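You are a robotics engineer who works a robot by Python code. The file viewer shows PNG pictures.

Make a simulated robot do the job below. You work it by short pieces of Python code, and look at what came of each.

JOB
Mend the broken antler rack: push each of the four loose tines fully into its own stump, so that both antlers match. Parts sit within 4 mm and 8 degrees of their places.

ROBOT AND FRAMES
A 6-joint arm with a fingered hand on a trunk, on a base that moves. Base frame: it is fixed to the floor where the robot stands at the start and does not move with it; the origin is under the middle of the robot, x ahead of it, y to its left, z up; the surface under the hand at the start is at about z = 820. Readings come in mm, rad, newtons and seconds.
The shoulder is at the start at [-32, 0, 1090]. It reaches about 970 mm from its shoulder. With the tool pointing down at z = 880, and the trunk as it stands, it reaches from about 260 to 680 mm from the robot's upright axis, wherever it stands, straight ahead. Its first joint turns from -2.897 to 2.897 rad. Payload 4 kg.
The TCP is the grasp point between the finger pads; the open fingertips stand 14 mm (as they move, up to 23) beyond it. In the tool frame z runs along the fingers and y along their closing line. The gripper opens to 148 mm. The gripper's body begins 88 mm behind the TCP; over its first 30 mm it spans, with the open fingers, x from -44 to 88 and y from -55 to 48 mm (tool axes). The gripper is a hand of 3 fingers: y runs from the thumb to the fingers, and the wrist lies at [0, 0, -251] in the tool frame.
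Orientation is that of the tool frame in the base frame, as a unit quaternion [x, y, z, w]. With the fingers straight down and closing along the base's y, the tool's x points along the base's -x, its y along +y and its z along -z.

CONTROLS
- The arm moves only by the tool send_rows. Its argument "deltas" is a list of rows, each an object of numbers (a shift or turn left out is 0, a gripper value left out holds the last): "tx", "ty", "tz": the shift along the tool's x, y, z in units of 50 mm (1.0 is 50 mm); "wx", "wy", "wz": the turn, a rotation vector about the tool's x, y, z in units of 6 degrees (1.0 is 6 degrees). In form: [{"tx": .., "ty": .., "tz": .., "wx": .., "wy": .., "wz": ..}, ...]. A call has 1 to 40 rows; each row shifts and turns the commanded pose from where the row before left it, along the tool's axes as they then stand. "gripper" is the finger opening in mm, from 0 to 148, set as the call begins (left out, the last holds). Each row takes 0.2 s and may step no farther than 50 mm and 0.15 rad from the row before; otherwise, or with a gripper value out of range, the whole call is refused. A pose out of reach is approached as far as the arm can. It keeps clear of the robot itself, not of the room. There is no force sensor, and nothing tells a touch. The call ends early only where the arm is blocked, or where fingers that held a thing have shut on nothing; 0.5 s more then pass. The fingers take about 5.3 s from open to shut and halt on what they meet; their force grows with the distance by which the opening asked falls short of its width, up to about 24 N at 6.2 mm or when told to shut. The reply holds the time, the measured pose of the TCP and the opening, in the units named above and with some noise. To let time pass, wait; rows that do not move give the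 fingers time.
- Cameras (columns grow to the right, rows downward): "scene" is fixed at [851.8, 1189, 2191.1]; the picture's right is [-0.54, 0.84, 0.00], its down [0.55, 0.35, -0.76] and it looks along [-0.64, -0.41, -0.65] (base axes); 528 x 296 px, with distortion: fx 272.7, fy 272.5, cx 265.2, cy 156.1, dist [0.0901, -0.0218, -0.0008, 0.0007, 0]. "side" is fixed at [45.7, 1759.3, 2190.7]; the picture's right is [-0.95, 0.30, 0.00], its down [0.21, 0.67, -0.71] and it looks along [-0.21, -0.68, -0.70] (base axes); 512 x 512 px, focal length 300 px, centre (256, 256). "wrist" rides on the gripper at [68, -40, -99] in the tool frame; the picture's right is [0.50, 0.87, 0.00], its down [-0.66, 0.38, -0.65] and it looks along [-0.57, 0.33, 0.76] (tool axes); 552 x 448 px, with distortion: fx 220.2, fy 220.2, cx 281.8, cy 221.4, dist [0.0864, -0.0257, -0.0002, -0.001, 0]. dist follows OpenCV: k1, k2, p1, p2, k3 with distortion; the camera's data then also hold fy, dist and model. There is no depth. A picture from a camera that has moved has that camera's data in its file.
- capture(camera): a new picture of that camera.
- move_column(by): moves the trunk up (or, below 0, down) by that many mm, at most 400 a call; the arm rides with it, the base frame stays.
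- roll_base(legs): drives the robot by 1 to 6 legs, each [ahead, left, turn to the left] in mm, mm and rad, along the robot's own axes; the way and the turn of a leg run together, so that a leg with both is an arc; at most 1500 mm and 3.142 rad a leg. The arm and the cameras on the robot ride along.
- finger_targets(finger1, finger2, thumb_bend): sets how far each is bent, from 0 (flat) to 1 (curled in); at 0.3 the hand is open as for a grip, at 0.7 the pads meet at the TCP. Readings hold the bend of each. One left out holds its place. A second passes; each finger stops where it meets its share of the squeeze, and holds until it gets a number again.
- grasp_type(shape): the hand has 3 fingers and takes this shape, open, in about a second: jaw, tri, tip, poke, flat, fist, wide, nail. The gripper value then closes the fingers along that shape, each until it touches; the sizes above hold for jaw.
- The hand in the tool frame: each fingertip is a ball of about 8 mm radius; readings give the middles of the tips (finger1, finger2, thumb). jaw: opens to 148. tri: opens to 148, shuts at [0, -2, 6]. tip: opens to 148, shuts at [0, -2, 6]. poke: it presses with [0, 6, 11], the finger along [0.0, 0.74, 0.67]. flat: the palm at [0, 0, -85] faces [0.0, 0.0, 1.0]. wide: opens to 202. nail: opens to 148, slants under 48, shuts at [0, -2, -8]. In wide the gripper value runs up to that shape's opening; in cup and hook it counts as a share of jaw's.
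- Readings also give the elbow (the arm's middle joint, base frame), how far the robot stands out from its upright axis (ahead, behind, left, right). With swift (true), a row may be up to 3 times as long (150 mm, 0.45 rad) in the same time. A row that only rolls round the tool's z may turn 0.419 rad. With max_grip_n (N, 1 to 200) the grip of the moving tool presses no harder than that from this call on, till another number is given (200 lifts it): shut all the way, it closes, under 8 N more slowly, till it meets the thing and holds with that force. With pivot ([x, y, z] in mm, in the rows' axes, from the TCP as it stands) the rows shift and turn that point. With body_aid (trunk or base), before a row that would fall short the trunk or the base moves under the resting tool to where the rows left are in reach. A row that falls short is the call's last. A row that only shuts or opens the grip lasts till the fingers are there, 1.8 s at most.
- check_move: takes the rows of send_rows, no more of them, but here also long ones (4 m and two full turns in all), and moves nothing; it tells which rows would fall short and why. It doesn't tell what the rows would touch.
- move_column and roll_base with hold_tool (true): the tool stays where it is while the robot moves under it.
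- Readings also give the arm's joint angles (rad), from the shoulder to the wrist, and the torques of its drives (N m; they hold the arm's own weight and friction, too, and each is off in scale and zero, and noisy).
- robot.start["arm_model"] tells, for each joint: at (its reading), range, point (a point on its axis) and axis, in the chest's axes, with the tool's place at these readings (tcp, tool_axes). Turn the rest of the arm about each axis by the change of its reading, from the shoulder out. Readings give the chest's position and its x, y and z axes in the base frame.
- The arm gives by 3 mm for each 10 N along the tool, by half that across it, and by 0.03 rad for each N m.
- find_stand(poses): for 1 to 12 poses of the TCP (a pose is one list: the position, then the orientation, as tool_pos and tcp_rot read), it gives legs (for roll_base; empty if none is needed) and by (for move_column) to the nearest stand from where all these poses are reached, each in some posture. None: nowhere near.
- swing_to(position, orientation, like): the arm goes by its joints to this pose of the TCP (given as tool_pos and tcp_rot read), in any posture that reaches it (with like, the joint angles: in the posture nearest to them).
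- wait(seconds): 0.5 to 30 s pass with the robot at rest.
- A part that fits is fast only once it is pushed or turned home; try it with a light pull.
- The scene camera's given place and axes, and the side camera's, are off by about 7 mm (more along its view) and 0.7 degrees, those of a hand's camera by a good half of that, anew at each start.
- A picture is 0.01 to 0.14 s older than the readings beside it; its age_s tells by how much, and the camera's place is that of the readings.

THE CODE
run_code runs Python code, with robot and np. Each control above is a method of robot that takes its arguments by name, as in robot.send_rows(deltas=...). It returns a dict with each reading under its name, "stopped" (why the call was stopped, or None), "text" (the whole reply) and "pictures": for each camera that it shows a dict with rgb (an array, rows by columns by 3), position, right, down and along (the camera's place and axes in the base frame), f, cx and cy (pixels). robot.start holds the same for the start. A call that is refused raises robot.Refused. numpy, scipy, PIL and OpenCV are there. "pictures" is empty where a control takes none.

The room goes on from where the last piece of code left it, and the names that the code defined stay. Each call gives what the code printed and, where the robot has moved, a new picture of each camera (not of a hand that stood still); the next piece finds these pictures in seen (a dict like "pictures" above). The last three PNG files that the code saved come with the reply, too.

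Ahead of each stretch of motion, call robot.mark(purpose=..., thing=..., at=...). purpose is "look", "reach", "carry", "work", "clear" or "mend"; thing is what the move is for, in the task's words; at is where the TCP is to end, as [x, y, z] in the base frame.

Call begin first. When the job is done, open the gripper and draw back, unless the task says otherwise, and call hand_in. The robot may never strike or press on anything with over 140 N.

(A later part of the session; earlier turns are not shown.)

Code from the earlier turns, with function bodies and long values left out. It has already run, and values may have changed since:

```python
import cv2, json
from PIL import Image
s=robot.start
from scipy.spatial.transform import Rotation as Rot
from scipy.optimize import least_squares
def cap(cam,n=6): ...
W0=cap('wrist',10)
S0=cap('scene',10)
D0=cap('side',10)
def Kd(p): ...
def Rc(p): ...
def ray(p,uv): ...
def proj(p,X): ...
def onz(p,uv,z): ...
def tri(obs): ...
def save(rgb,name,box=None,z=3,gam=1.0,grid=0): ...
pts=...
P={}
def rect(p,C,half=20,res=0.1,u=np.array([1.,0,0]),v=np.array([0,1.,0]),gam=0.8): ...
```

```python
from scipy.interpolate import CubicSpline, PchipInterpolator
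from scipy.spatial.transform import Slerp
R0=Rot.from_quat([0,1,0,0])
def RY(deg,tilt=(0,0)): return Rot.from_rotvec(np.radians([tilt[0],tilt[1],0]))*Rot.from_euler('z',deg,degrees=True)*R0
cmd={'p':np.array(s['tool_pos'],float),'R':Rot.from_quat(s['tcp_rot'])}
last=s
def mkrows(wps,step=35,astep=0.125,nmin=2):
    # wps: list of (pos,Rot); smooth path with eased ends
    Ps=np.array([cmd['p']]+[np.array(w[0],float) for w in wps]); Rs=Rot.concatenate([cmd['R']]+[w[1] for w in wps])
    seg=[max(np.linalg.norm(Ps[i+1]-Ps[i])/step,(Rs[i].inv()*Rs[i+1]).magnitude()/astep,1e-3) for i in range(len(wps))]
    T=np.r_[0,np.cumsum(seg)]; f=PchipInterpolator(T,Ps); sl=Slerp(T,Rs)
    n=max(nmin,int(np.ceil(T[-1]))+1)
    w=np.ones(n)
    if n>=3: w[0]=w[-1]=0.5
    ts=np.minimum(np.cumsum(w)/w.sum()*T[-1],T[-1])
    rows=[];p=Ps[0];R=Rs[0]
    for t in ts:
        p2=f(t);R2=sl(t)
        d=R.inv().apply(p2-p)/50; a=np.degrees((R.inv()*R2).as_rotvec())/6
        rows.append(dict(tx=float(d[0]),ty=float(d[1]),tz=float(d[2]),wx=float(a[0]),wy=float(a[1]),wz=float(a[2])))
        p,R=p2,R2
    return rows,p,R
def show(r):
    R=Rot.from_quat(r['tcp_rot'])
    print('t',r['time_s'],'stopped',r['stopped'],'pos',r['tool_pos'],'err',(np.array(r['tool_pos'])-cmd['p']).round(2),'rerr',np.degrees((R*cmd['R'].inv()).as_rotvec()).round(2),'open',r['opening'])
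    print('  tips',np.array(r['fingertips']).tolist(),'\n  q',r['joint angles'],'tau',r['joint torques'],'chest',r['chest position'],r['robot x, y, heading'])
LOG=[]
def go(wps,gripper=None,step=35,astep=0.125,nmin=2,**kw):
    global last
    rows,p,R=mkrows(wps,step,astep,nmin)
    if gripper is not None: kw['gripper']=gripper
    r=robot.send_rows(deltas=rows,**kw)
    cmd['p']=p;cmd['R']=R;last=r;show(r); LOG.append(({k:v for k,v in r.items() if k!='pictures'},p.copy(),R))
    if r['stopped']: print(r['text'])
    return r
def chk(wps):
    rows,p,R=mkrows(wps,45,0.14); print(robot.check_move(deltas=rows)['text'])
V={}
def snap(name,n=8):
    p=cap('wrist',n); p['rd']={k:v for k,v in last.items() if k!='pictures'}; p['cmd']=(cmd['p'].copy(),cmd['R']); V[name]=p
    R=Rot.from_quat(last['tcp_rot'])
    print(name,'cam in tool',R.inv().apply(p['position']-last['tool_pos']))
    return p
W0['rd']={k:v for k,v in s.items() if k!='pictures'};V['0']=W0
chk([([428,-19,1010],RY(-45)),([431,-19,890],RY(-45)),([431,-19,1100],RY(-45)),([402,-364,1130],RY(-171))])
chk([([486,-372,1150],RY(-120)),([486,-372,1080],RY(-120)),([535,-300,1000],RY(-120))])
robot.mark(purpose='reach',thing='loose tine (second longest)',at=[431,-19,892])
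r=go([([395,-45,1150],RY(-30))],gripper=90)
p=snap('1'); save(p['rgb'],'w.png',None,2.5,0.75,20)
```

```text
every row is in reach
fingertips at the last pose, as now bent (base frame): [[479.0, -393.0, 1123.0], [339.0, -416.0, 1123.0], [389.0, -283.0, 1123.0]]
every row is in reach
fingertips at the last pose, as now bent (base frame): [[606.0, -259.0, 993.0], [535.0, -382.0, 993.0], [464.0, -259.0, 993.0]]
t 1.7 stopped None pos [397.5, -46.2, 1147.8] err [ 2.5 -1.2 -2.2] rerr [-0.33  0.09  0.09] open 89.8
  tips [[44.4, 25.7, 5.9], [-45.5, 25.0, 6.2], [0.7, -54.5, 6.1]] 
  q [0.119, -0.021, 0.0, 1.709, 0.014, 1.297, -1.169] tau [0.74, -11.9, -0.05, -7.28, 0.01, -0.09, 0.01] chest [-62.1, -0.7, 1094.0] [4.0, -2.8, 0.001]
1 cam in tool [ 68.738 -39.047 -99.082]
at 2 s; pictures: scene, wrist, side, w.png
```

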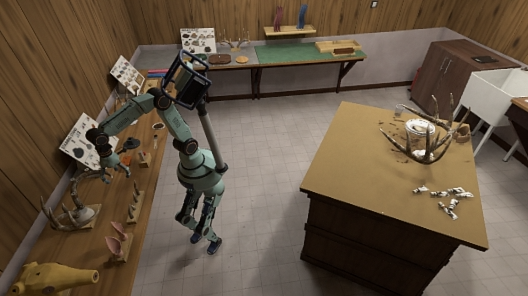

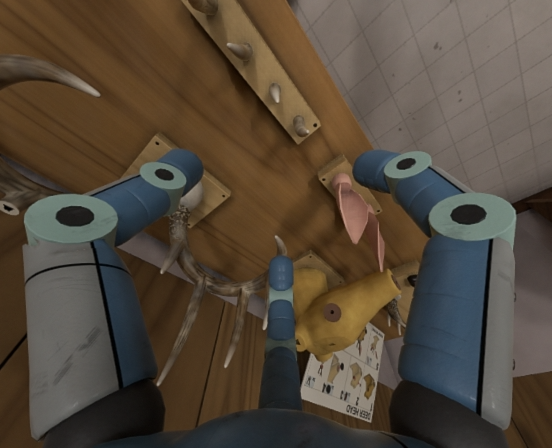

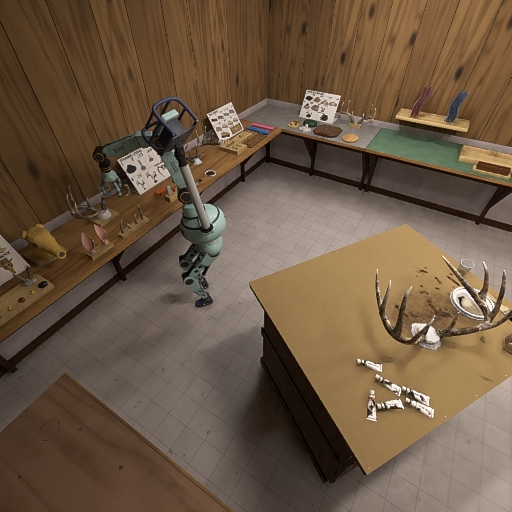

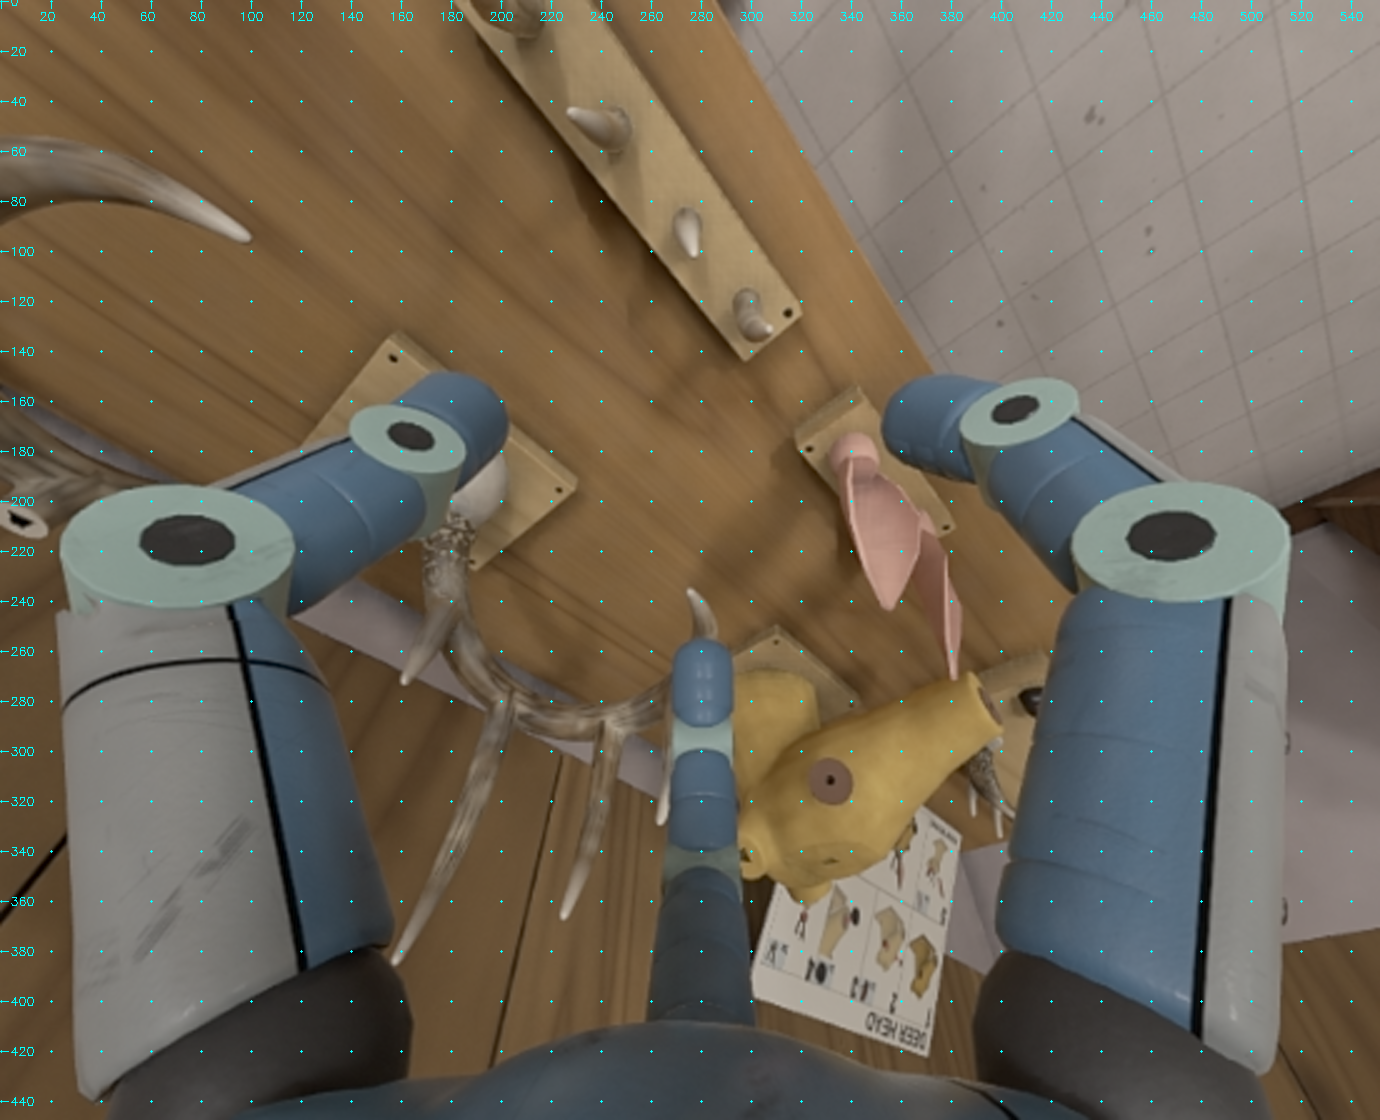

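```python
print(last['text'])
for nm,p in [('reply',last['pictures'].get('wrist')),('cap',V['1']),('seen',seen['wrist']),('new',cap('wrist',3))]:
    if p is None: continue
    print(nm,p['position'],p['right'].tolist(),p['down'].tolist(),p['along'].tolist(),p['age_s'],p.get('pos_sd'))
for k in ['0','1']:
    R=Rot.from_quat(V[k]['rd']['tcp_rot'])
    print((R.inv().as_matrix()@Rc(V[k])).T.round(4).tolist())
am=s['arm_model']
def fk(rd):
    p=np.array(am['tcp']);A=np.array(am['tool_axes']).T
    q=rd['joint angles']
    for i in range(6,-1,-1):
        ax=np.array(am['axis'][i])
        if not ax.any(): continue
        Rj=Rot.from_rotvec(ax/np.linalg.norm(ax)*(q[i]-am['at'][i])).as_matrix()
        p=am['point'][i]+Rj@(p-am['point'][i]);A=Rj@A
    C=np.array(rd['chest axes']).T
    return rd['chest position']+C@p,Rot.from_matrix(C@A)
for k in '01':
    p,R=fk(V[k]['rd']);print(p,R.as_quat(),V[k]['rd']['tool_pos'],V[k]['rd']['tcp_rot'])
```

```text
time_s: 1.7
tool_pos: [397.5, -46.2, 1147.8]
tcp_rot: [0.258, 0.966, -0.003, 0.0]
opening: 89.8
shape: jaw
bend: [0.46, 0.46, 0.45]
fingertips: [[44.4, 25.7, 5.9], [-45.5, 25.0, 6.2], [0.7, -54.5, 6.1]]
joint angles: [0.119, -0.021, 0.0, 1.709, 0.014, 1.297, -1.169]
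joint torques: [0.74, -11.9, -0.05, -7.28, 0.01, -0.09, 0.01]
elbow: [55.6, -2.8, 1456.1]
joints allow a turn about the tool's z of: [4.189, -1.745]
trunk travel left (down, up): [-242.0, 75.0]
robot x, y, heading: [4.0, -2.8, 0.001]
stands out: [476.0, 296.0, 354.0, 260.0]
chest position: [-62.1, -0.7, 1094.0]
chest axes: [[0.9872, 0.0, -0.1594], [0.0, 1.0, 0.0], [0.1594, 0.0, 0.9872]]
cap [ 318.6  -45.2 1247. ] [-0.0029999999999999996, 1.0, -0.0056] [0.7576999999999999, 0.005900000000000001, 0.6526] [0.6526, -0.0022, -0.7576999999999999] 0.047 [0. 0. 0.]
seen [ 318.6  -45.2 1247. ] [-0.003, 1.0, -0.0056] [0.7577, 0.0059, 0.6526] [0.6526, -0.0022, -0.7577] 0.047 None
new [ 318.6  -45.2 1247. ] [-0.0030000000000000005, 1.0, -0.0056] [0.7577000000000002, 0.0059, 0.6526] [0.6526, -0.0022, -0.7577000000000002] 0.047 [0. 0. 0.]
[[0.4997, 0.8662, -0.0001], [-0.6545, 0.3775, -0.6551], [-0.5674, 0.3274, 0.7555]]
[[0.5012, 0.8653, -0.0002], [-0.6549, 0.3791, -0.6538], [-0.5656, 0.3278, 0.7567]]
[ 320.804 -129.404 1234.863] [ 0.     1.    -0.     0.001] [320.8, -128.9, 1235.7] [0.0, 1.0, 0.0, 0.0]
[ 396.544  -46.853 1146.372] [ 0.259  0.966 -0.003 -0.001] [397.5, -46.2, 1147.8] [0.258, 0.966, -0.003, 0.0]
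at 2 s; pictures: none, as the robot has not moved
```

```python
r=go([([428,-19,1010],RY(-45))],gripper=48)
p=snap('2'); save(p['rgb'],'w.png',None,2.5,0.75,20)
```

```text
t 3.3 stopped None pos [428.8, -19.6, 1007.8] err [ 0.8 -0.6 -2.2] rerr [ 0.04  0.11 -0.18] open 47.3
  tips [[27.4, 16.0, 6.3], [-27.8, 15.9, 5.6], [0.1, -32.0, 6.4]] 
  q [0.044, 0.176, 0.0, 1.861, 0.009, 0.948, -0.833] tau [0.45, -15.22, -0.09, -6.57, 0.05, -0.06, -0.01] chest [-61.7, -0.7, 1094.0] [4.0, -2.8, 0.001]
2 cam in tool [ 69.644 -38.759 -99.742]
at 3 s; pictures: scene, wrist, side, w.png
```

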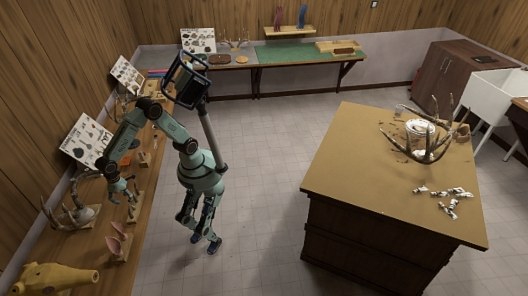

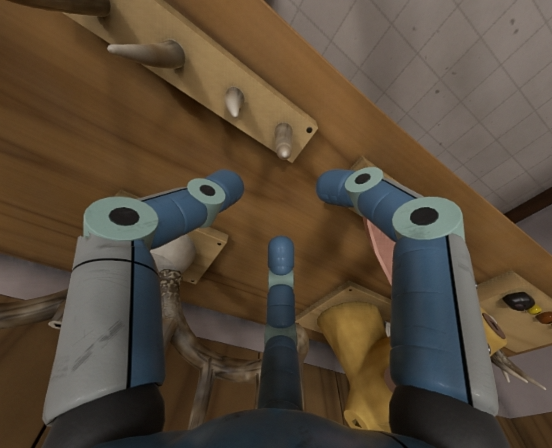

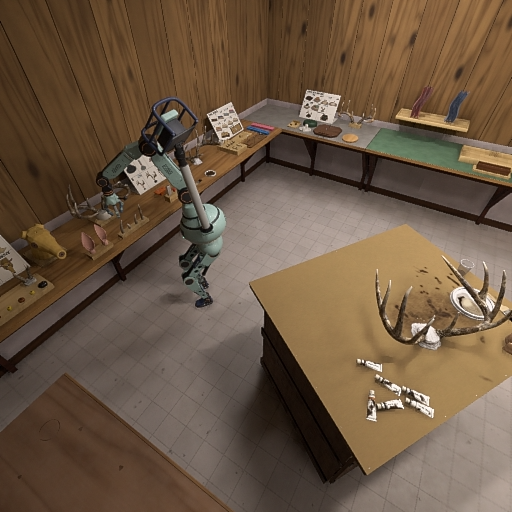

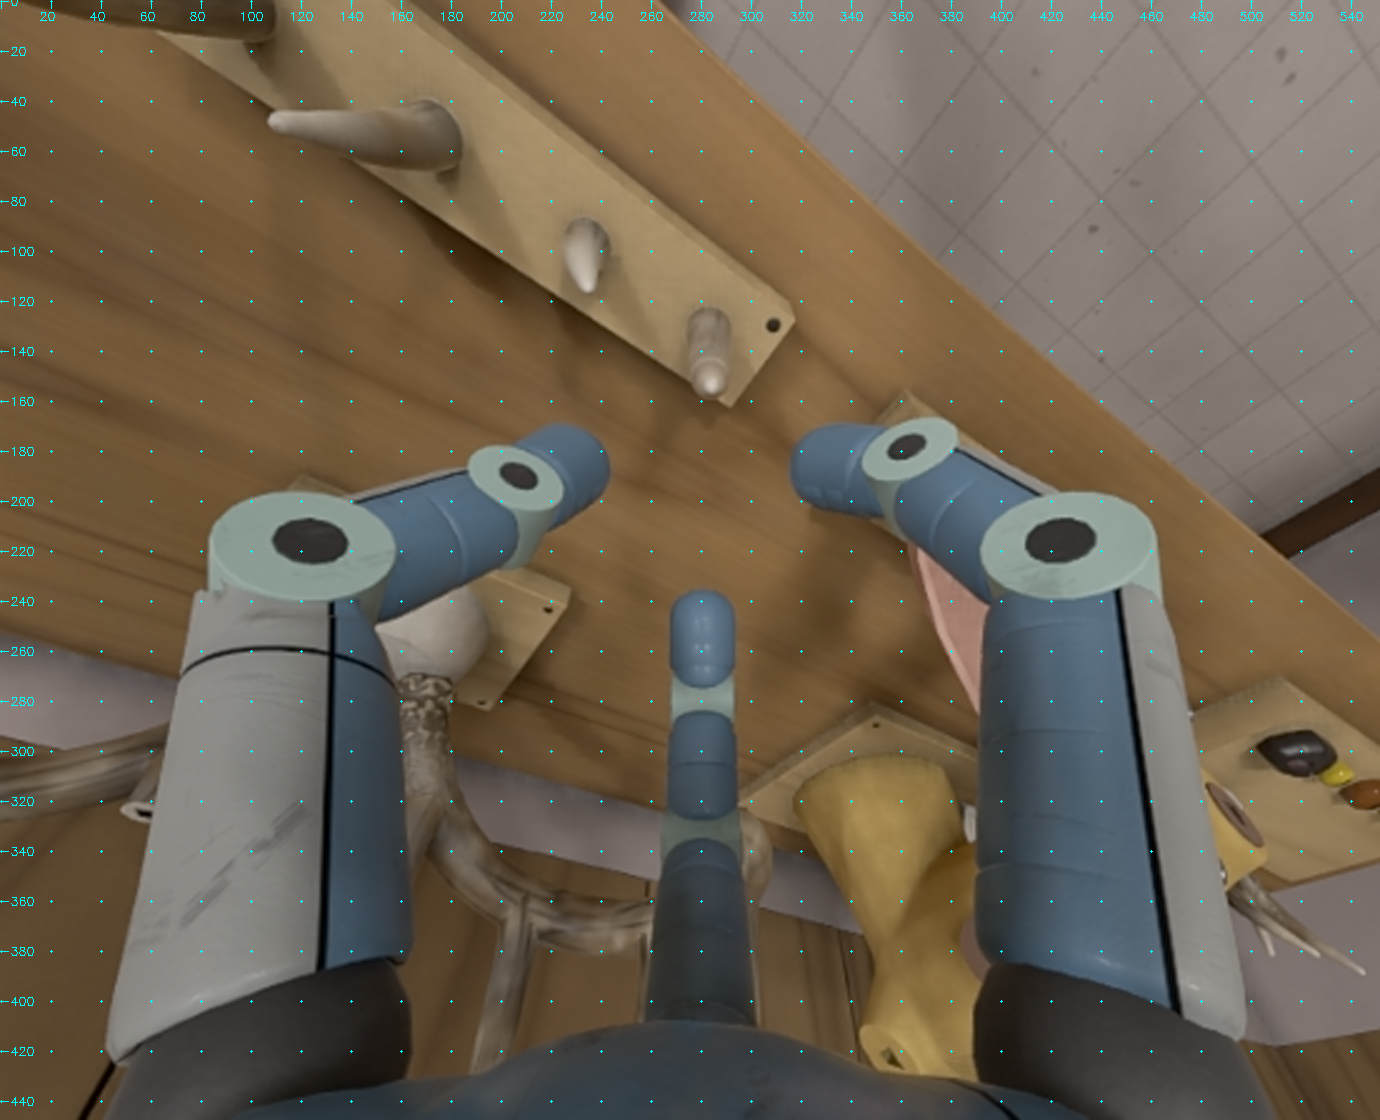

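```python
def blob(p,uv,r=4):
    g=p['rgb'].mean(2); u,v=uv
    for it in range(4):
        x0,y0=int(round(u)),int(round(v)); R=int(r+2)
        ys,xs=np.mgrid[y0-R:y0+R+1,x0-R:x0+R+1]; a=g[ys,xs]; d=np.hypot(xs-u,ys-v)
        bg=np.median(a[(d>r-0.7)&(d<r+1)]); lo=a[d<=r].min()
        w=np.clip((bg-a)-0.25*(bg-lo),0,None)*(d<=r)
        u,v=(w*xs).sum()/w.sum(),(w*ys).sum()/w.sum()
    return np.array([u,v])
OBS={}
def add(n,v,uv,r=None):
    OBS.setdefault(n,{})[v]=blob(V[v],uv,r) if r else np.array(uv,float)
add('h1','0',(269.8,53.2),3.5)
add('h2','0',(306,168.8),2.5);add('h2','1',(315,124.8),3.2);add('h2','2',(308.8,129.5),4.5)
add('p1','0',(181.7,117.7),3);add('p1','1',(156.7,142.6),3.2)
add('p2','0',(212,181.3),2.5);add('p2','1',(223.2,195.5),2.7);add('p2','2',(218.8,243.3),3.2)
add('p3','1',(189,224.8),2);add('p3','2',(192.3,280.7),2.2)
add('e1','0',(293.6,204.3),2.2);add('e1','1',(323,179.2),2.7)
add('d1','0',(252.5,253.7),1.8);add('d1','1',(310,256.2),2);add('d1','2',(350,289.4),2.5)
add('eye','0',(257,300.2),2.5);add('eye','1',(331.7,311.6),3.5)
def montage(items,name,h=12,z=12,cols=5,gam=0.7):
    ims=[]
    for lab,v,uv in items:
        p=V[v] if isinstance(v,str) else v
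        n=2*h*z; a=(np.arange(n)-n/2)/z
        U,Vv=np.meshgrid(a+uv[0],a+uv[1])
        im=cv2.remap(p['rgb'].astype(np.float32),U.astype(np.float32),Vv.astype(np.float32),cv2.INTER_CUBIC)
        im=(255*(np.clip(im,0,255)/255)**gam).astype(np.uint8).copy()
        cv2.drawMarker(im,(n//2,n//2),(255,0,0),cv2.MARKER_CROSS,10,1)
        cv2.putText(im,f'{lab} {uv[0]:.1f},{uv[1]:.1f}',(3,14),0,0.45,(0,255,255),1); im[-1]=0;im[:,-1]=0
        ims.append(im)
    while len(ims)%cols: ims.append(ims[0]*0)
    Image.fromarray(np.vstack([np.hstack(ims[i:i+cols]) for i in range(0,len(ims),cols)])).save(name)
for n,v,uv in [('Dt','0',(308,179)),('Dt','1',(306.5,131.5)),('Dt','2',(284,153.5)),('Ct','0',(295,147.5)),('Ct','1',(277,100.8)),('Ct','2',(235,114)),('Bt','0',(288.6,107.5)),('Bt','1',(228,44.3)),('Bt','2',(110,48)),('At','0',(300.3,92)),
 ('btR','0',(208.3,106.5)),('btR','1',(97.5,94.3)),('btL','0',(257.5,235)),('btL','1',(276,236.5)),('L1','0',(149,227)),('L1','1',(161.5,271.8)),('L3','0',(182.4,315.3)),('L3','1',(225,365.5)),('L2','1',(158,384)),('L4','0',(223.9,295)),('L4','1',(264.3,327.7)),('s2','1',(7.5,207.7))]: add(n,v,uv)
add('s2','0',(45.6,122.4))
montage([(n+v,v,uv) for n in ['Dt','Ct','Bt','At','btR','btL','L1','L3','L2','L4','s2'] for v,uv in OBS[n].items()],'m.png',10,14)
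for n,o in OBS.items():
    if len(o)>1:
        X,r=tri([(V[v],uv) for v,uv in o.items()]);print(n,X.round(1),r.round(2))
```

```text
h2 [441.8   9.3 853.5] [-0.13 -0.05  0.31  0.11 -0.15 -0.04]
p1 [ 478.4 -270.2  848.6] [-0.05  0.06  0.01 -0.07]
p2 [ 591.6 -173.6  844.8] [-0.1  -0.4   0.34 -0.01 -0.03  0.24]
p3 [ 682.  -276.2  838.8] [ 0.17  0.27 -0.19 -0.19]
e1 [538.4  34.4 864.8] [-0.  0.  0. -0.]
d1 [798.4  33.6 840.6] [-0.07 -0.3   0.12  0.13  0.02  0.06]
eye [799.1  67.2 998.8] [-0.06 -0.27  0.09  0.18]
Dt [417.6 -13.6 955.1] [-0.7  -0.32  0.97 -0.26 -0.23  0.21]
Ct [397.3 -52.7 895.1] [-0.44 -0.2   0.68  0.16 -0.25 -0.05]
Bt [ 337.1 -106.3  923. ] [-1.15  0.02  0.66  0.39 -0.15 -0.38]
btR [ 368.2 -208.2 1019.4] [-0.2   0.22  0.05 -0.19]
btL [ 543.2  -54.1 1020.2] [ 0.07 -0.28  0.02  0.21]
L1 [ 615.8 -237.2 1027.6] [ 0.05 -0.31  0.05  0.27]
L3 [ 682.4 -124.3 1137.1] [-0.12 -0.52  0.19  0.35]
L4 [ 640.2  -69.6 1104.8] [-0.03 -0.22  0.07  0.14]
s2 [ 494.5 -379.5 1020.2] [ 0.   -0.04 -0.02  0.04]
at 3 s; pictures: m.png
```

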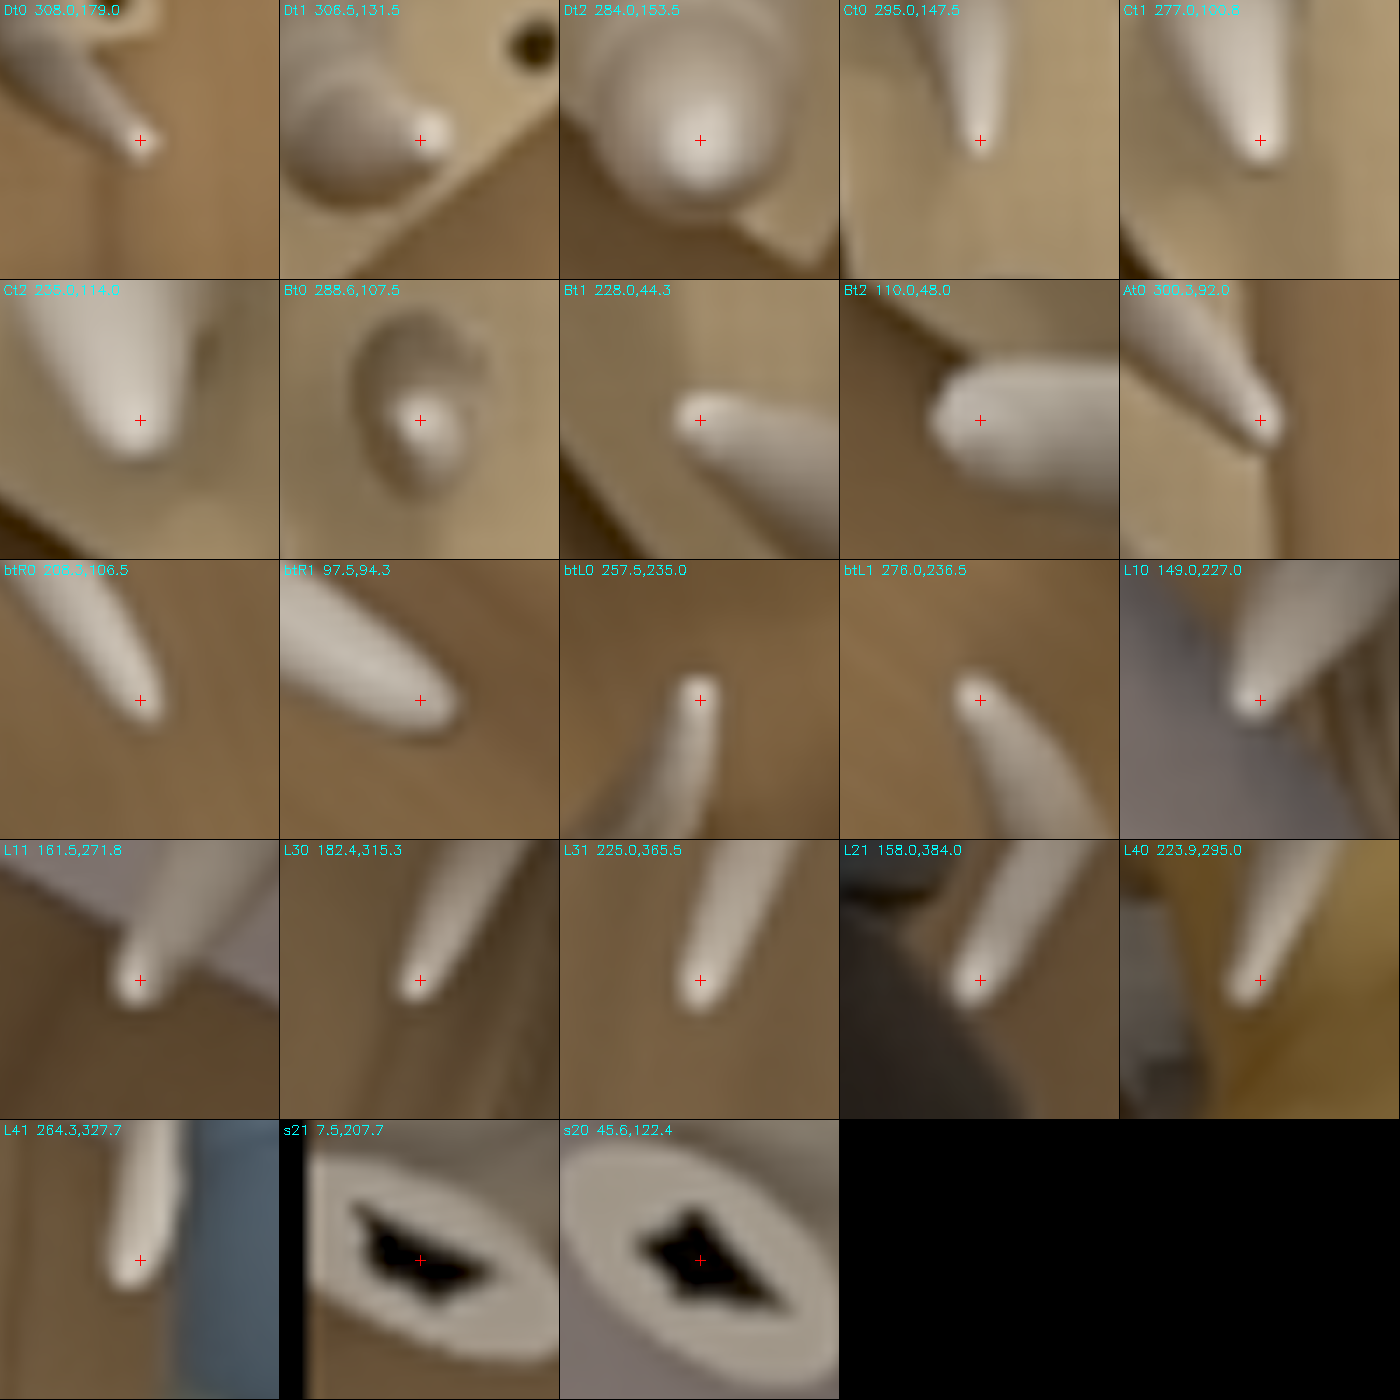

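```python
from scipy.ndimage import map_coordinates, gaussian_filter1d
for n,v,uv in [('Dt','0',(308.1,179)),('Dt','1',(307.2,131.2)),('Dt','2',(284.2,154.2)),('Ct','0',(295,147.4)),('Ct','1',(277.2,100.9)),('Ct','2',(234.7,114.2)),('Bt','0',(288.4,107.1)),('Bt','1',(228,44.2)),('Bt','2',(109.8,48)),('At','0',(300.5,92.4)),
 ('btR','0',(208.5,106.6)),('btR','1',(97.6,94.4)),('btL','0',(257.4,234.5)),('btL','1',(275.7,236.3)),('L1','0',(148.5,227)),('L1','1',(161.2,272.1)),('L3','0',(182.1,315.6)),('L3','1',(224.9,366.2)),('L2','1',(157.3,384.4)),('L4','0',(222.9,295.6)),('L4','1',(263.5,328.3)),('s2','1',(7.3,207.7))]: add(n,v,uv)
MT=np.array([68.4,-39.5,-99.0])
MR=Rot.from_matrix(R0.inv().as_matrix()@Rc(V['0'])).as_matrix()
def toolpose(p):
    R=Rc(p)@MR.T; return p['position']-R@MT,R
CAL=np.zeros(6)
def cor(p,cal=None):
    cal=CAL if cal is None else cal
    t,R=toolpose(p); q=dict(p); M=R@MR@Rot.from_rotvec(np.radians(cal[3:6])).as_matrix()
    q['position']=t+R@(MT+cal[:3]); q['right'],q['down'],q['along']=M.T; return q
def edge_along(img,c,d,r0,r1,sign=-1,sig=0.5):
    rs=np.arange(r0,r1,0.1); pr=map_coordinates(img,[c[1]+rs*d[1],c[0]+rs*d[0]],order=3,mode='nearest')
    g=gaussian_filter1d(pr,sig*10,order=1)*10
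    g=np.abs(g) if sign==0 else sign*g
    i=np.argmax(g); return c+rs[i]*np.array(d),g[i]
FE=[]
ims=[]
for v in '012':
    p=V[v];t,R=toolpose(p);print(v,t,p['rd']['tool_pos'])
    img=p['rgb'][...,2]-p['rgb'][...,0]
    a=save(p['rgb'],None,(60,100,500,320),3,0.7)
    dirs={'0':[-100,-90,-65],'1':[-165,-90,-35],'2':[175,-90,-25]}[v]
    for k in range(3):
        X=t+R@np.array(p['rd']['fingertips'][k]); c=proj(p,X)[0]+[-3,0]
        z=(X-p['position'])@p['along']; rr=8*220/z
        for an in np.radians(dirs[k]+np.arange(-60,61,15)):
            e,g=edge_along(img,c,(np.cos(an),np.sin(an)),rr*0.4,rr*1.7)
            FE.append((v,k,e)); cv2.circle(a,(int((e[0]-60+.5)*3),int((e[1]-100+.5)*3)),1,(255,0,0),-1)
        cv2.circle(a,(int((c[0]+3-60+.5)*3),int((c[1]-100+.5)*3)),2,(0,255,0),-1)
    ims.append(a)
Image.fromarray(np.vstack(ims)).save('a.png')
```

```text
0 [ 321.1 -126.6 1235.5] [320.8, -128.9, 1235.7]
1 [ 397.259  -45.488 1147.74 ] [397.5, -46.2, 1147.8]
2 [ 428.299  -17.976 1008.383] [428.8, -19.6, 1007.8]
at 3 s; pictures: a.png
```

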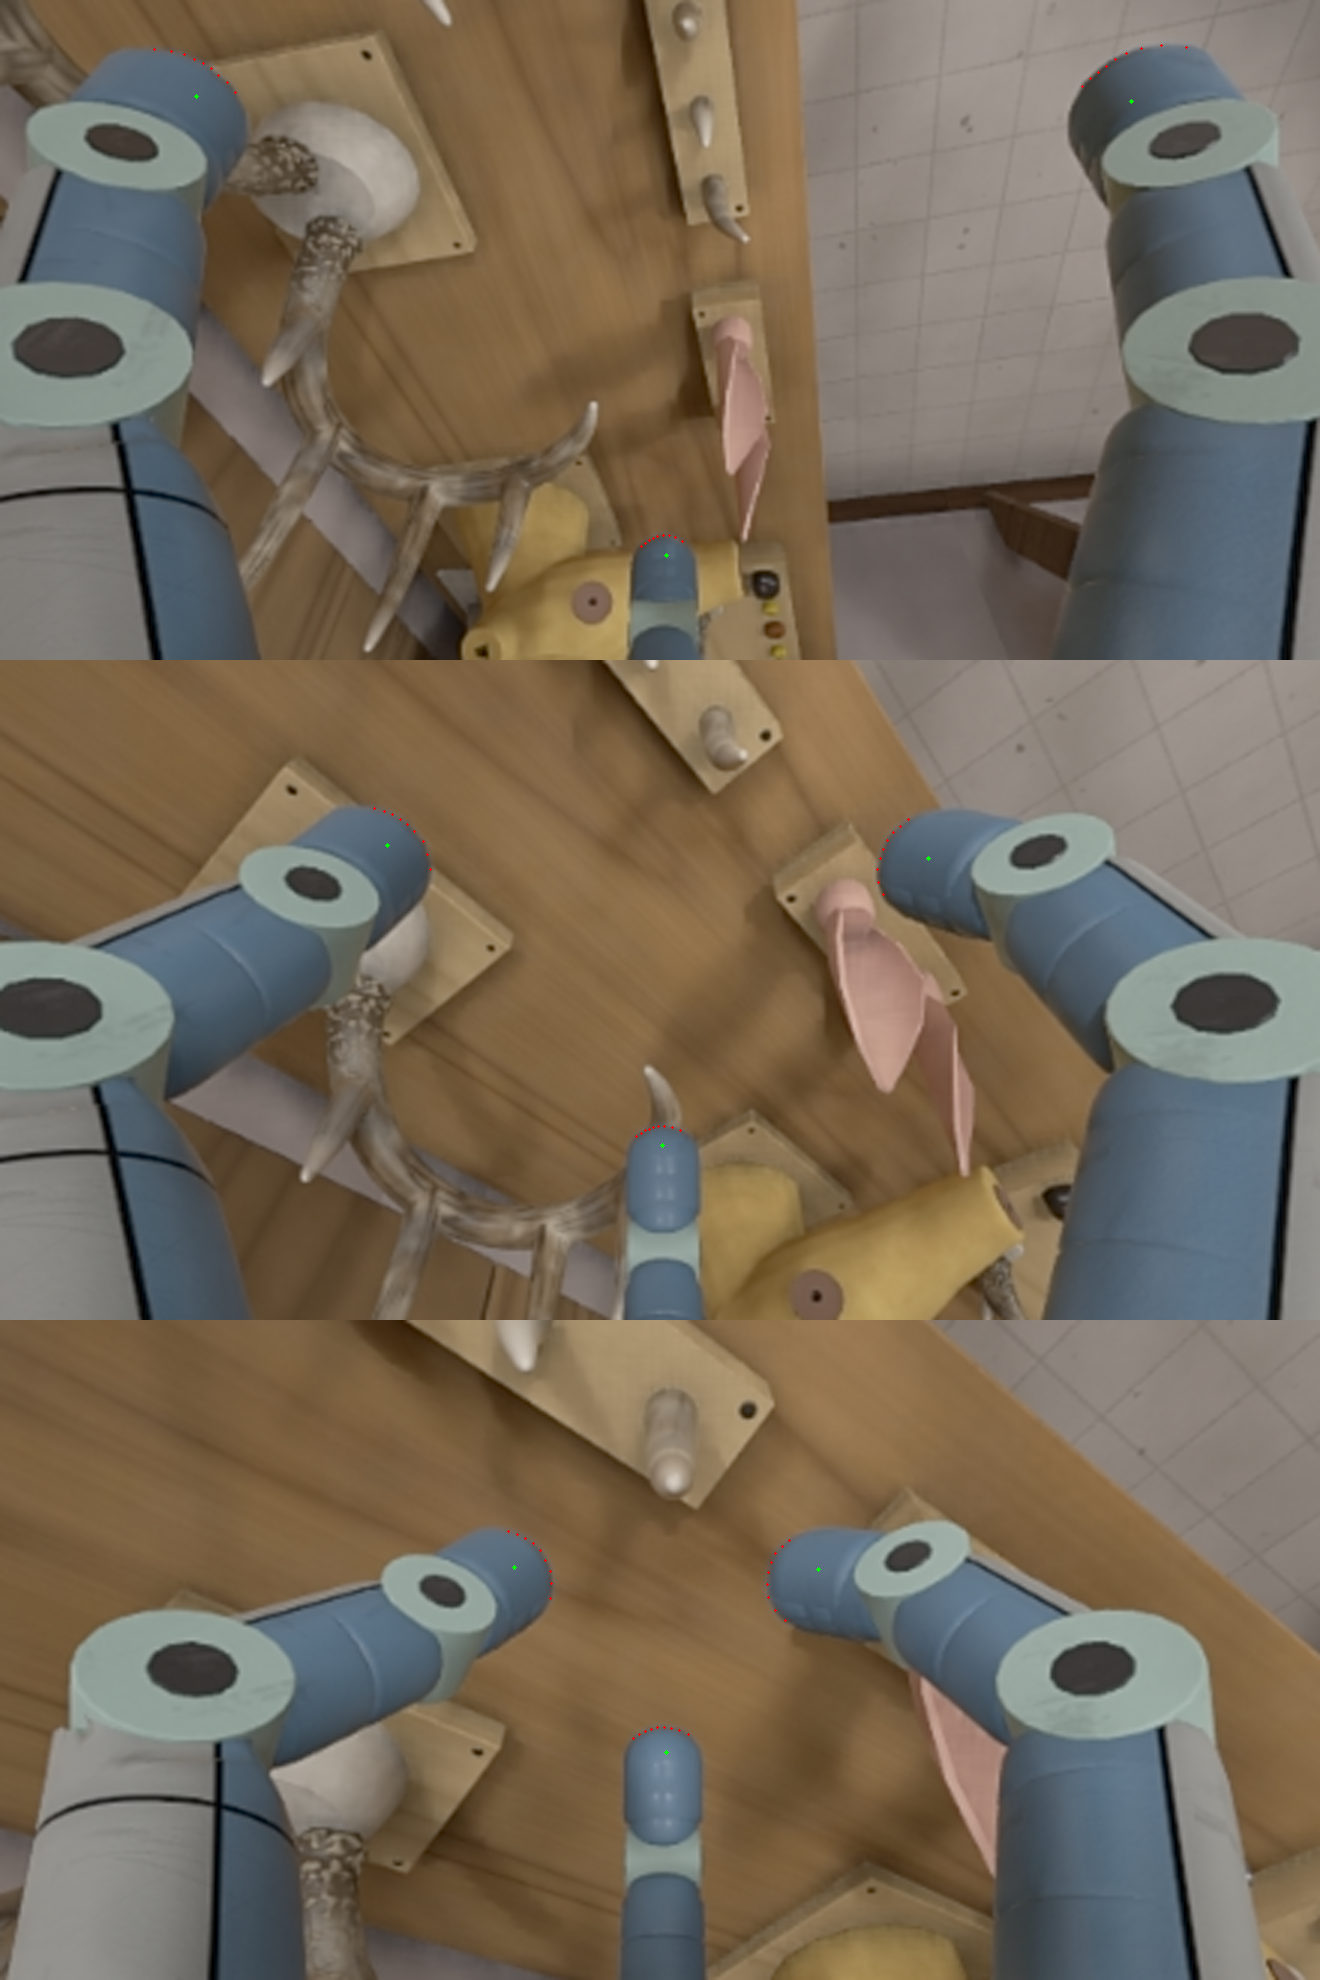

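```python
FD=np.array([[np.cos(np.radians(a)),np.sin(np.radians(a)),0] for a in (30,150,270)])
def camray(uv):
    K,d=Kd(W0); x=cv2.undistortPointsIter(np.array(uv,float).reshape(-1,1,2),K,d,None,None,(3,50,1e-9))[:,0]
    r=np.c_[x,np.ones(len(x))]; return r/np.linalg.norm(r,axis=1)[:,None]
SAMEZ=[['p1','p2','p3'],['btL','btR'],['h1','h2']]
SIG={}
def BA(usef=True,verbose=True):
    names=[n for n,o in OBS.items() if len(o)>1]
    X0=np.array([tri([(cor(V[v]),uv) for v,uv in OBS[n].items()])[0] for n in names])
    views=sorted({v for n in names for v in OBS[n]})
    idx={v:[i for i,n in enumerate(names) if v in OBS[n]] for v in views}
    uvs={v:np.array([OBS[names[i]][v] for i in idx[v]]) for v in views}
    sg={v:np.array([SIG.get(names[i],0.15 if names[i][0] in 'hpeds' else 0.3) for i in idx[v]])[:,None] for v in views}
    fr=camray([e for _,_,e in FE]); fv=np.array([int(v) for v,_,_ in FE]); fk_=np.array([k for _,k,_ in FE])
    rad=np.array([[np.hypot(*V[v]['rd']['fingertips'][k][:2]) for k in range(3)] for v in '012']); rad[0]=82;rad[2]=32
    def f(x,det=False):
        cal=x[:6];X=x[22:].reshape(-1,3);res=[];D={}
        for v in views:
            e=proj(cor(V[v],cal),X[idx[v]])-uvs[v]; D[v]=e; res.append((e/sg[v]).ravel())
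        for g in SAMEZ:
            z=np.array([X[names.index(n),2] for n in g if n in names])
            if len(z)>1: res.append((z-z.mean())/0.2)
        M=MR@Rot.from_rotvec(np.radians(cal[3:])).as_matrix(); o=MT+cal[:3]
        off=x[7:13].reshape(3,2); dr=x[13:22].reshape(3,3)
        C=FD[fk_]*(rad[fv,fk_]+off[fv,0]+dr[fv,fk_])[:,None]+np.outer(6+off[fv,1],[0,0,1])
        fe=np.linalg.norm(np.cross(C-o,fr@M.T),axis=1)-(8+x[6])
        res+= [fe/0.4*usef,cal[:3]/3,cal[3:]/0.4,[x[6]/1.5],x[7:13]/1.0,x[13:22]/0.3]
        if det: return D,fe
        return np.concatenate(res)
    r=least_squares(f,np.r_[CAL,np.zeros(16),X0.ravel()],loss='soft_l1',f_scale=2)
    sd=np.sqrt(np.diag(np.linalg.inv(r.jac.T@r.jac)))
    D,fe=f(r.x,True); X=r.x[22:].reshape(-1,3)
    print('cal',r.x[:6],'sd',sd[:6],'fing',r.x[6:13],fe.std()); print({v:round(float(np.sqrt((D[v]**2).mean())),2) for v in views})
    if verbose:
        for i,n in enumerate(names): print(n,X[i].round(2),sd[22:].reshape(-1,3)[i].round(1),{v:D[v][idx[v].index(i)].round(1).tolist() for v in OBS[n] if np.abs(D[v][idx[v].index(i)]).max()>0.5})
    return r.x[:6],dict(zip(names,X))
c0,_=BA(False,False)
CAL,PT=BA()
```

```text
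cal [ 3.662 -0.421 -0.666 -0.236 -0.163  0.879] sd [1.144 1.794 3.019 0.094 0.254 0.264] fing [ 0. -0.  0. -0. -0.  0.  0.] 1.1832290344938017
{'0': 0.13, '1': 0.11, '2': 0.11}
cal [ 3.369 -1.065  1.077 -0.202  0.039  0.392] sd [0.616 0.478 1.016 0.058 0.064 0.063] fing [ 1.145  2.338 -0.381  2.294  0.     1.355  0.13 ] 0.14904706691828665
{'0': 0.18, '1': 0.16, '2': 0.13}
h2 [440.85  11.63 850.35] [0.6 0.3 1.7] {}
p1 [ 477.12 -270.6   842.31] [0.5 0.6 1.1] {}
p2 [ 590.18 -173.06  842.29] [0.5 0.5 1.1] {}
p3 [ 674.45 -271.73  842.2 ] [0.8 0.9 1.1] {'1': [0.5, 0.1]}
e1 [539.48  37.08 860.01] [1.5 0.8 2.7] {}
d1 [797.44  34.07 841.  ] [1.8 0.7 1.7] {}
eye [801.89  67.91 997.11] [3.  1.1 2. ] {}
Dt [415.47 -11.62 954.24] [0.7 0.3 1.6] {}
Ct [395.28 -50.83 893.1 ] [0.6 0.4 1.6] {}
Bt [ 334.3  -104.81  920.03] [0.6 0.4 1.1] {'0': [-0.8, 0.2]}
btR [ 365.33 -207.78 1016.  ] [0.5 0.5 1. ] {}
btL [ 543.65  -53.91 1016.01] [0.8 0.4 1.1] {}
L1 [ 615.42 -239.27 1024.43] [1.4 0.8 1.4] {}
L3 [ 682.59 -125.79 1136.3 ] [1.8 0.5 1.2] {}
L4 [ 643.32  -71.31 1102.86] [2.1 0.5 1.4] {}
s2 [ 491.3  -380.59 1016.79] [0.4 0.5 0.9] {}
at 3 s; pictures: none, as the robot has not moved
```

```python
def rackframe():
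    d=PT['btL']-PT['btR']; d2=PT['p2']-PT['p1']; u=(d+d2)*[1,1,0]; u/=np.linalg.norm(u)
    m=[(PT['btL']+PT['btR'])@u/2,(PT['p1']+PT['p2'])@u/2]; print('rack ang',np.degrees(np.arctan2(u[1],u[0])),m)
    return u,np.array([-u[1],u[0],0]),np.mean(m)
U,F,U0=rackframe()
mir=lambda X:X-2*(X@U-U0)*U
for n,uv,L in [('3',(34,56.8),104),('4',(95,40),70)]:
    T=mir(PT['L'+n]); S=onz(cor(V['0']),uv,T[2]-L); print(n,T,S,T-S,np.degrees(np.arctan2(*(T-S)[1::-1])))
print('L1m',mir(PT['L1']))
T=mir(onz(cor(V['1']),OBS['L2']['1'],1016.8+138));print(T,T-PT['s2'])
print('h1',onz(cor(V['0']),OBS['h1']['0'],850.35))
Hc=(onz(cor(V['0']),OBS['h1']['0'],850.35)+PT['h2'])/2;print(Hc)
rows=[]
for v in '012':
    row=[]
    for i in range(4):
        C=Hc+U*(i-1.5)*60; C[2]=850
        im=rect(cor(V[v]),C,18,0.1).copy(); cv2.circle(im,(180,180),90,(255,0,0),1); cv2.drawMarker(im,(180,180),(255,0,0),0,8); row.append(im)
        if v=='0':print(C)
    rows.append(np.hstack(row))
Image.fromarray(np.vstack(rows)).save('a.png')
Image.fromarray(np.vstack([rect(cor(V[v]),Hc,140,0.2,U,F)[500:900] for v in '012'])).save('b.png')
```

```text
rack ang 40.79079451211361 [np.float64(258.6115482235464), np.float64(259.1069549507048)]
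3 [ 416.462 -355.429 1136.298] [ 405.759 -374.308 1032.298] [ 10.703  18.878 104.   ] 60.44809724136868
4 [ 368.324 -308.599 1102.863] [ 357.963 -320.353 1032.863] [10.361 11.754 70.   ] 48.60330054483328
L1m [ 538.563 -305.59  1024.434]
[ 501.071 -367.779 1154.8  ] [  9.774  12.808 138.01 ]
h1 [ 293.747 -162.153  850.35 ]
[367.297 -75.259 850.35 ]
[ 299.158 -134.056  850.   ]
[344.584 -94.858 850.   ]
[390.01 -55.66 850.  ]
[435.436 -16.462 850.   ]
at 3 s; pictures: a.png, b.png
```

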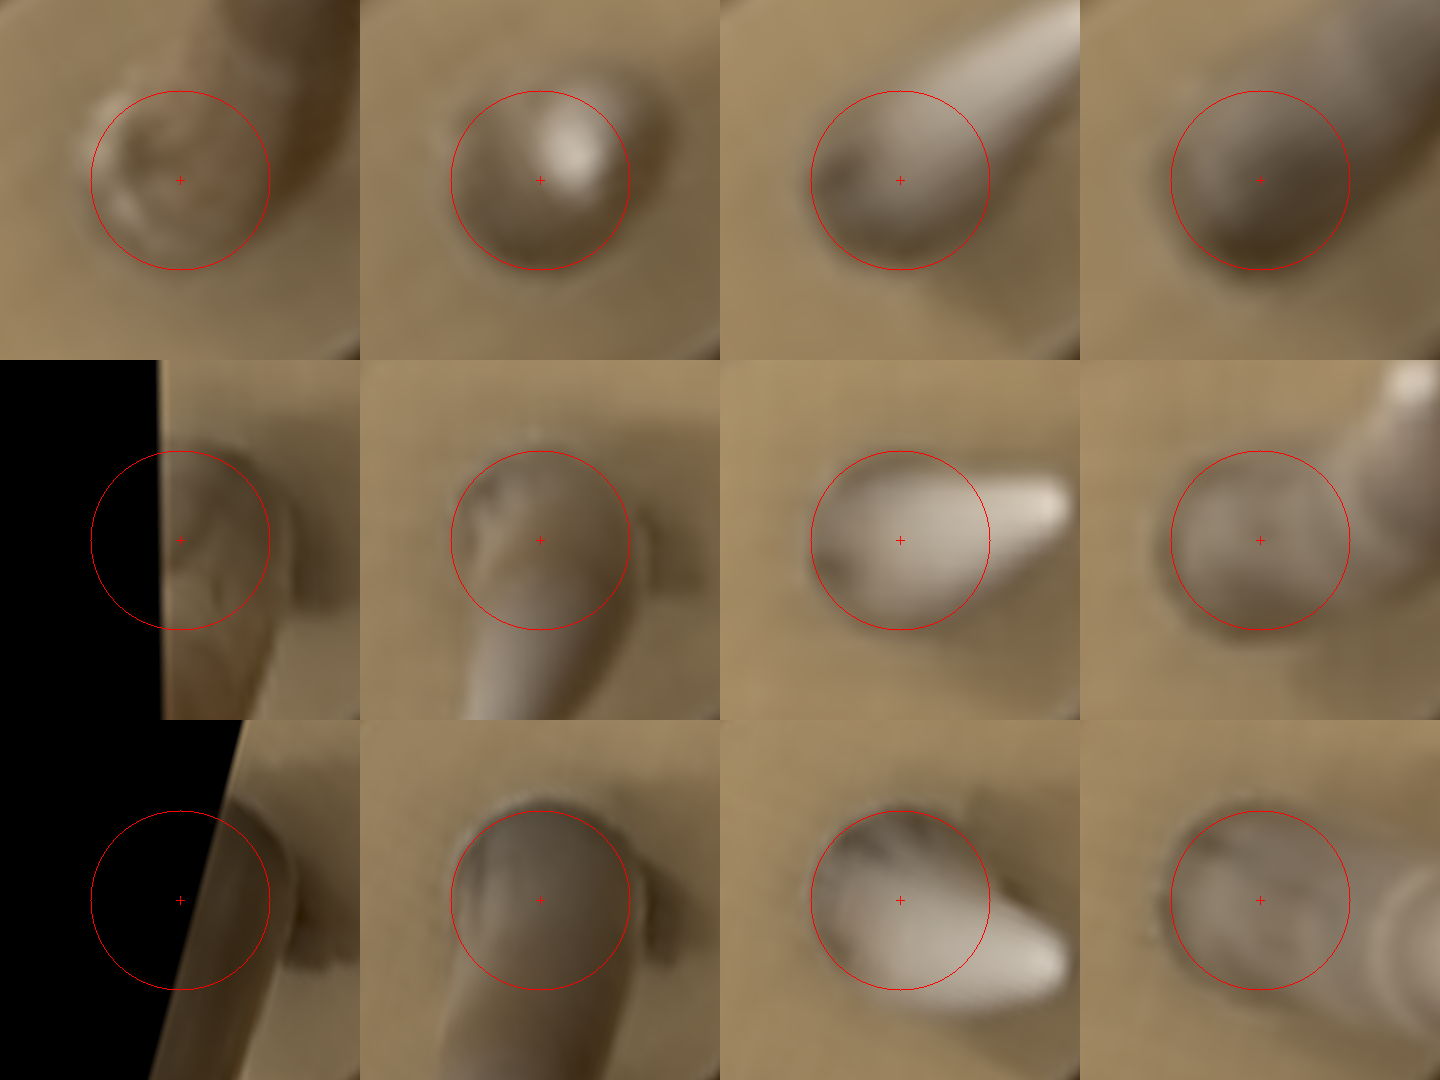

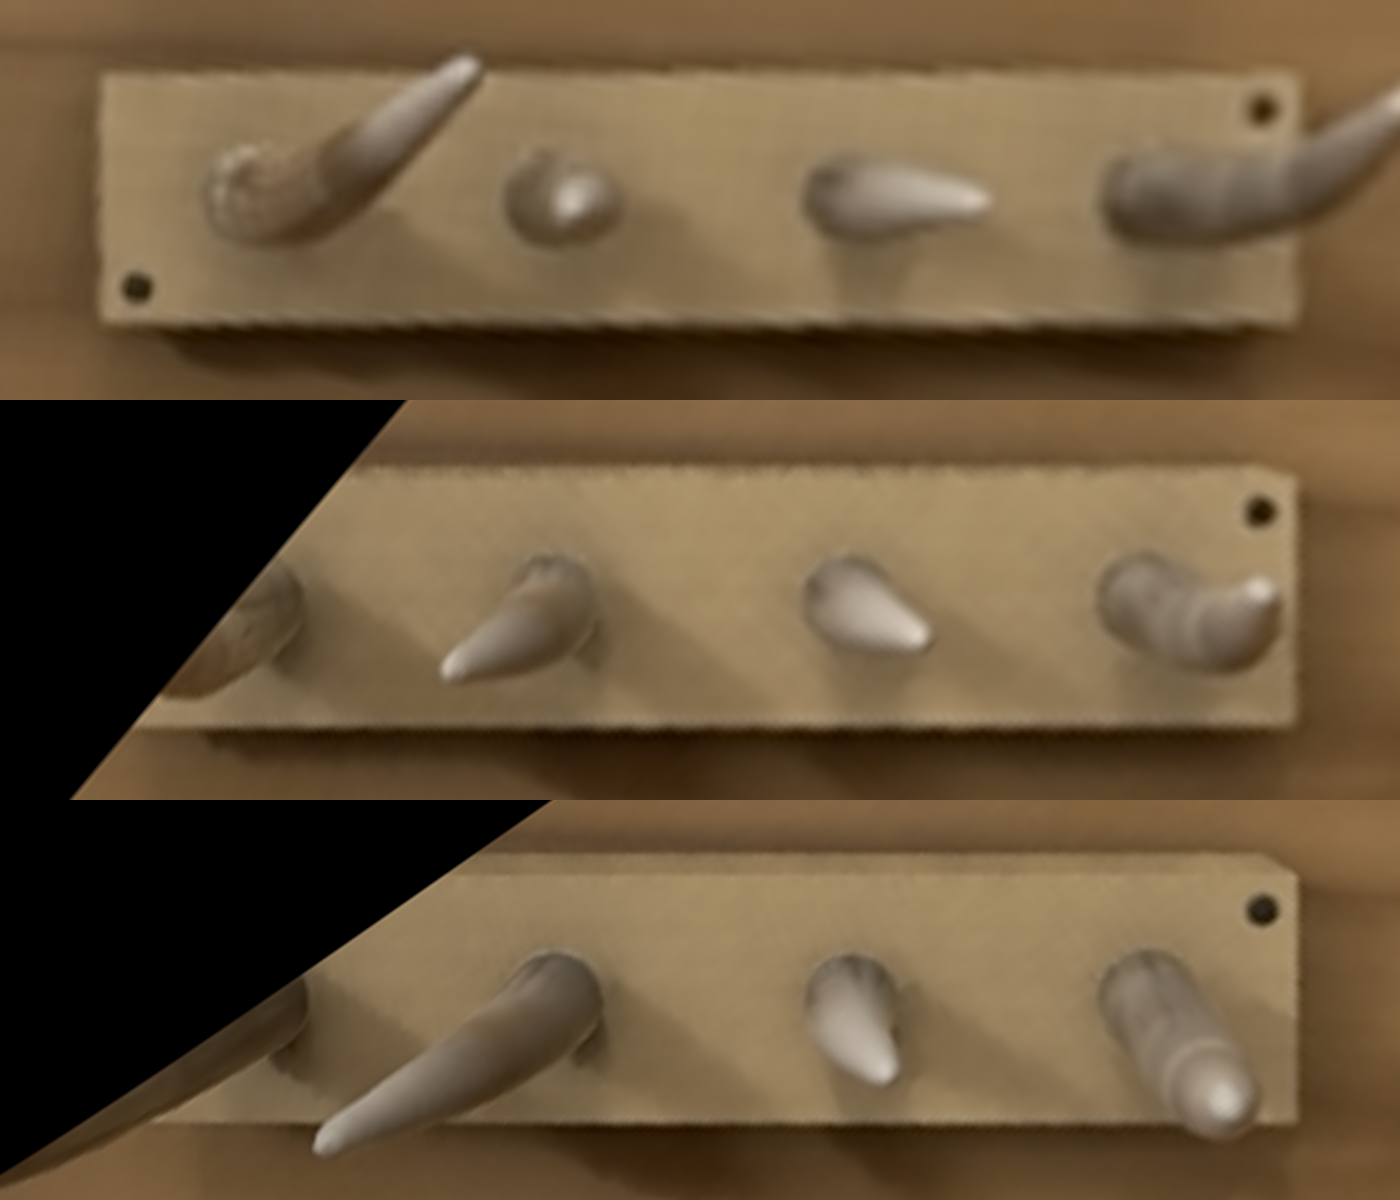

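```python
BASE={k:np.r_[(Hc+U*(i-1.5)*60)[:2],850.] for i,k in enumerate('ABCD')}
robot.mark(purpose='reach',thing='loose tine (second longest)',at=[434,-16,881])
r=go([([433,-17,960],RY(-45)),([434,-16.8,882.5],RY(-45))],step=28)
def tp(p):
    t,R=toolpose(p); Rr=Rot.from_matrix(R); print('tool',t.round(2),'vs cmd',(t-cmd['p']).round(2),np.degrees((Rr*cmd['R'].inv()).as_rotvec()).round(2)); return t,Rr
p=snap('3');tp(p); save(p['rgb'],'w.png',None,2.5,0.75,20)
```

```text
t 4.9 stopped None pos [434.4, -17.8, 881.5] err [ 0.4 -1.  -1. ] rerr [ 0.04  0.11 -0.03] open 47.4
  tips [[27.4, 16.0, 6.3], [-28.0, 16.5, 6.0], [0.1, -32.0, 6.4]] 
  q [0.04, 0.4, 0.0, 1.944, 0.012, 0.641, -0.833] tau [0.16, -17.11, -0.07, -4.97, -0.15, -0.03, 0.07] chest [-61.9, -0.7, 1094.0] [4.0, -2.8, 0.001]
3 cam in tool [  68.897  -39.284 -100.143]
tool [434.   -17.36 882.5 ] vs cmd [-0.   -0.56 -0.  ] [-0.03  0.24  0.02]
at 5 s; pictures: scene, wrist, side, w.png
```

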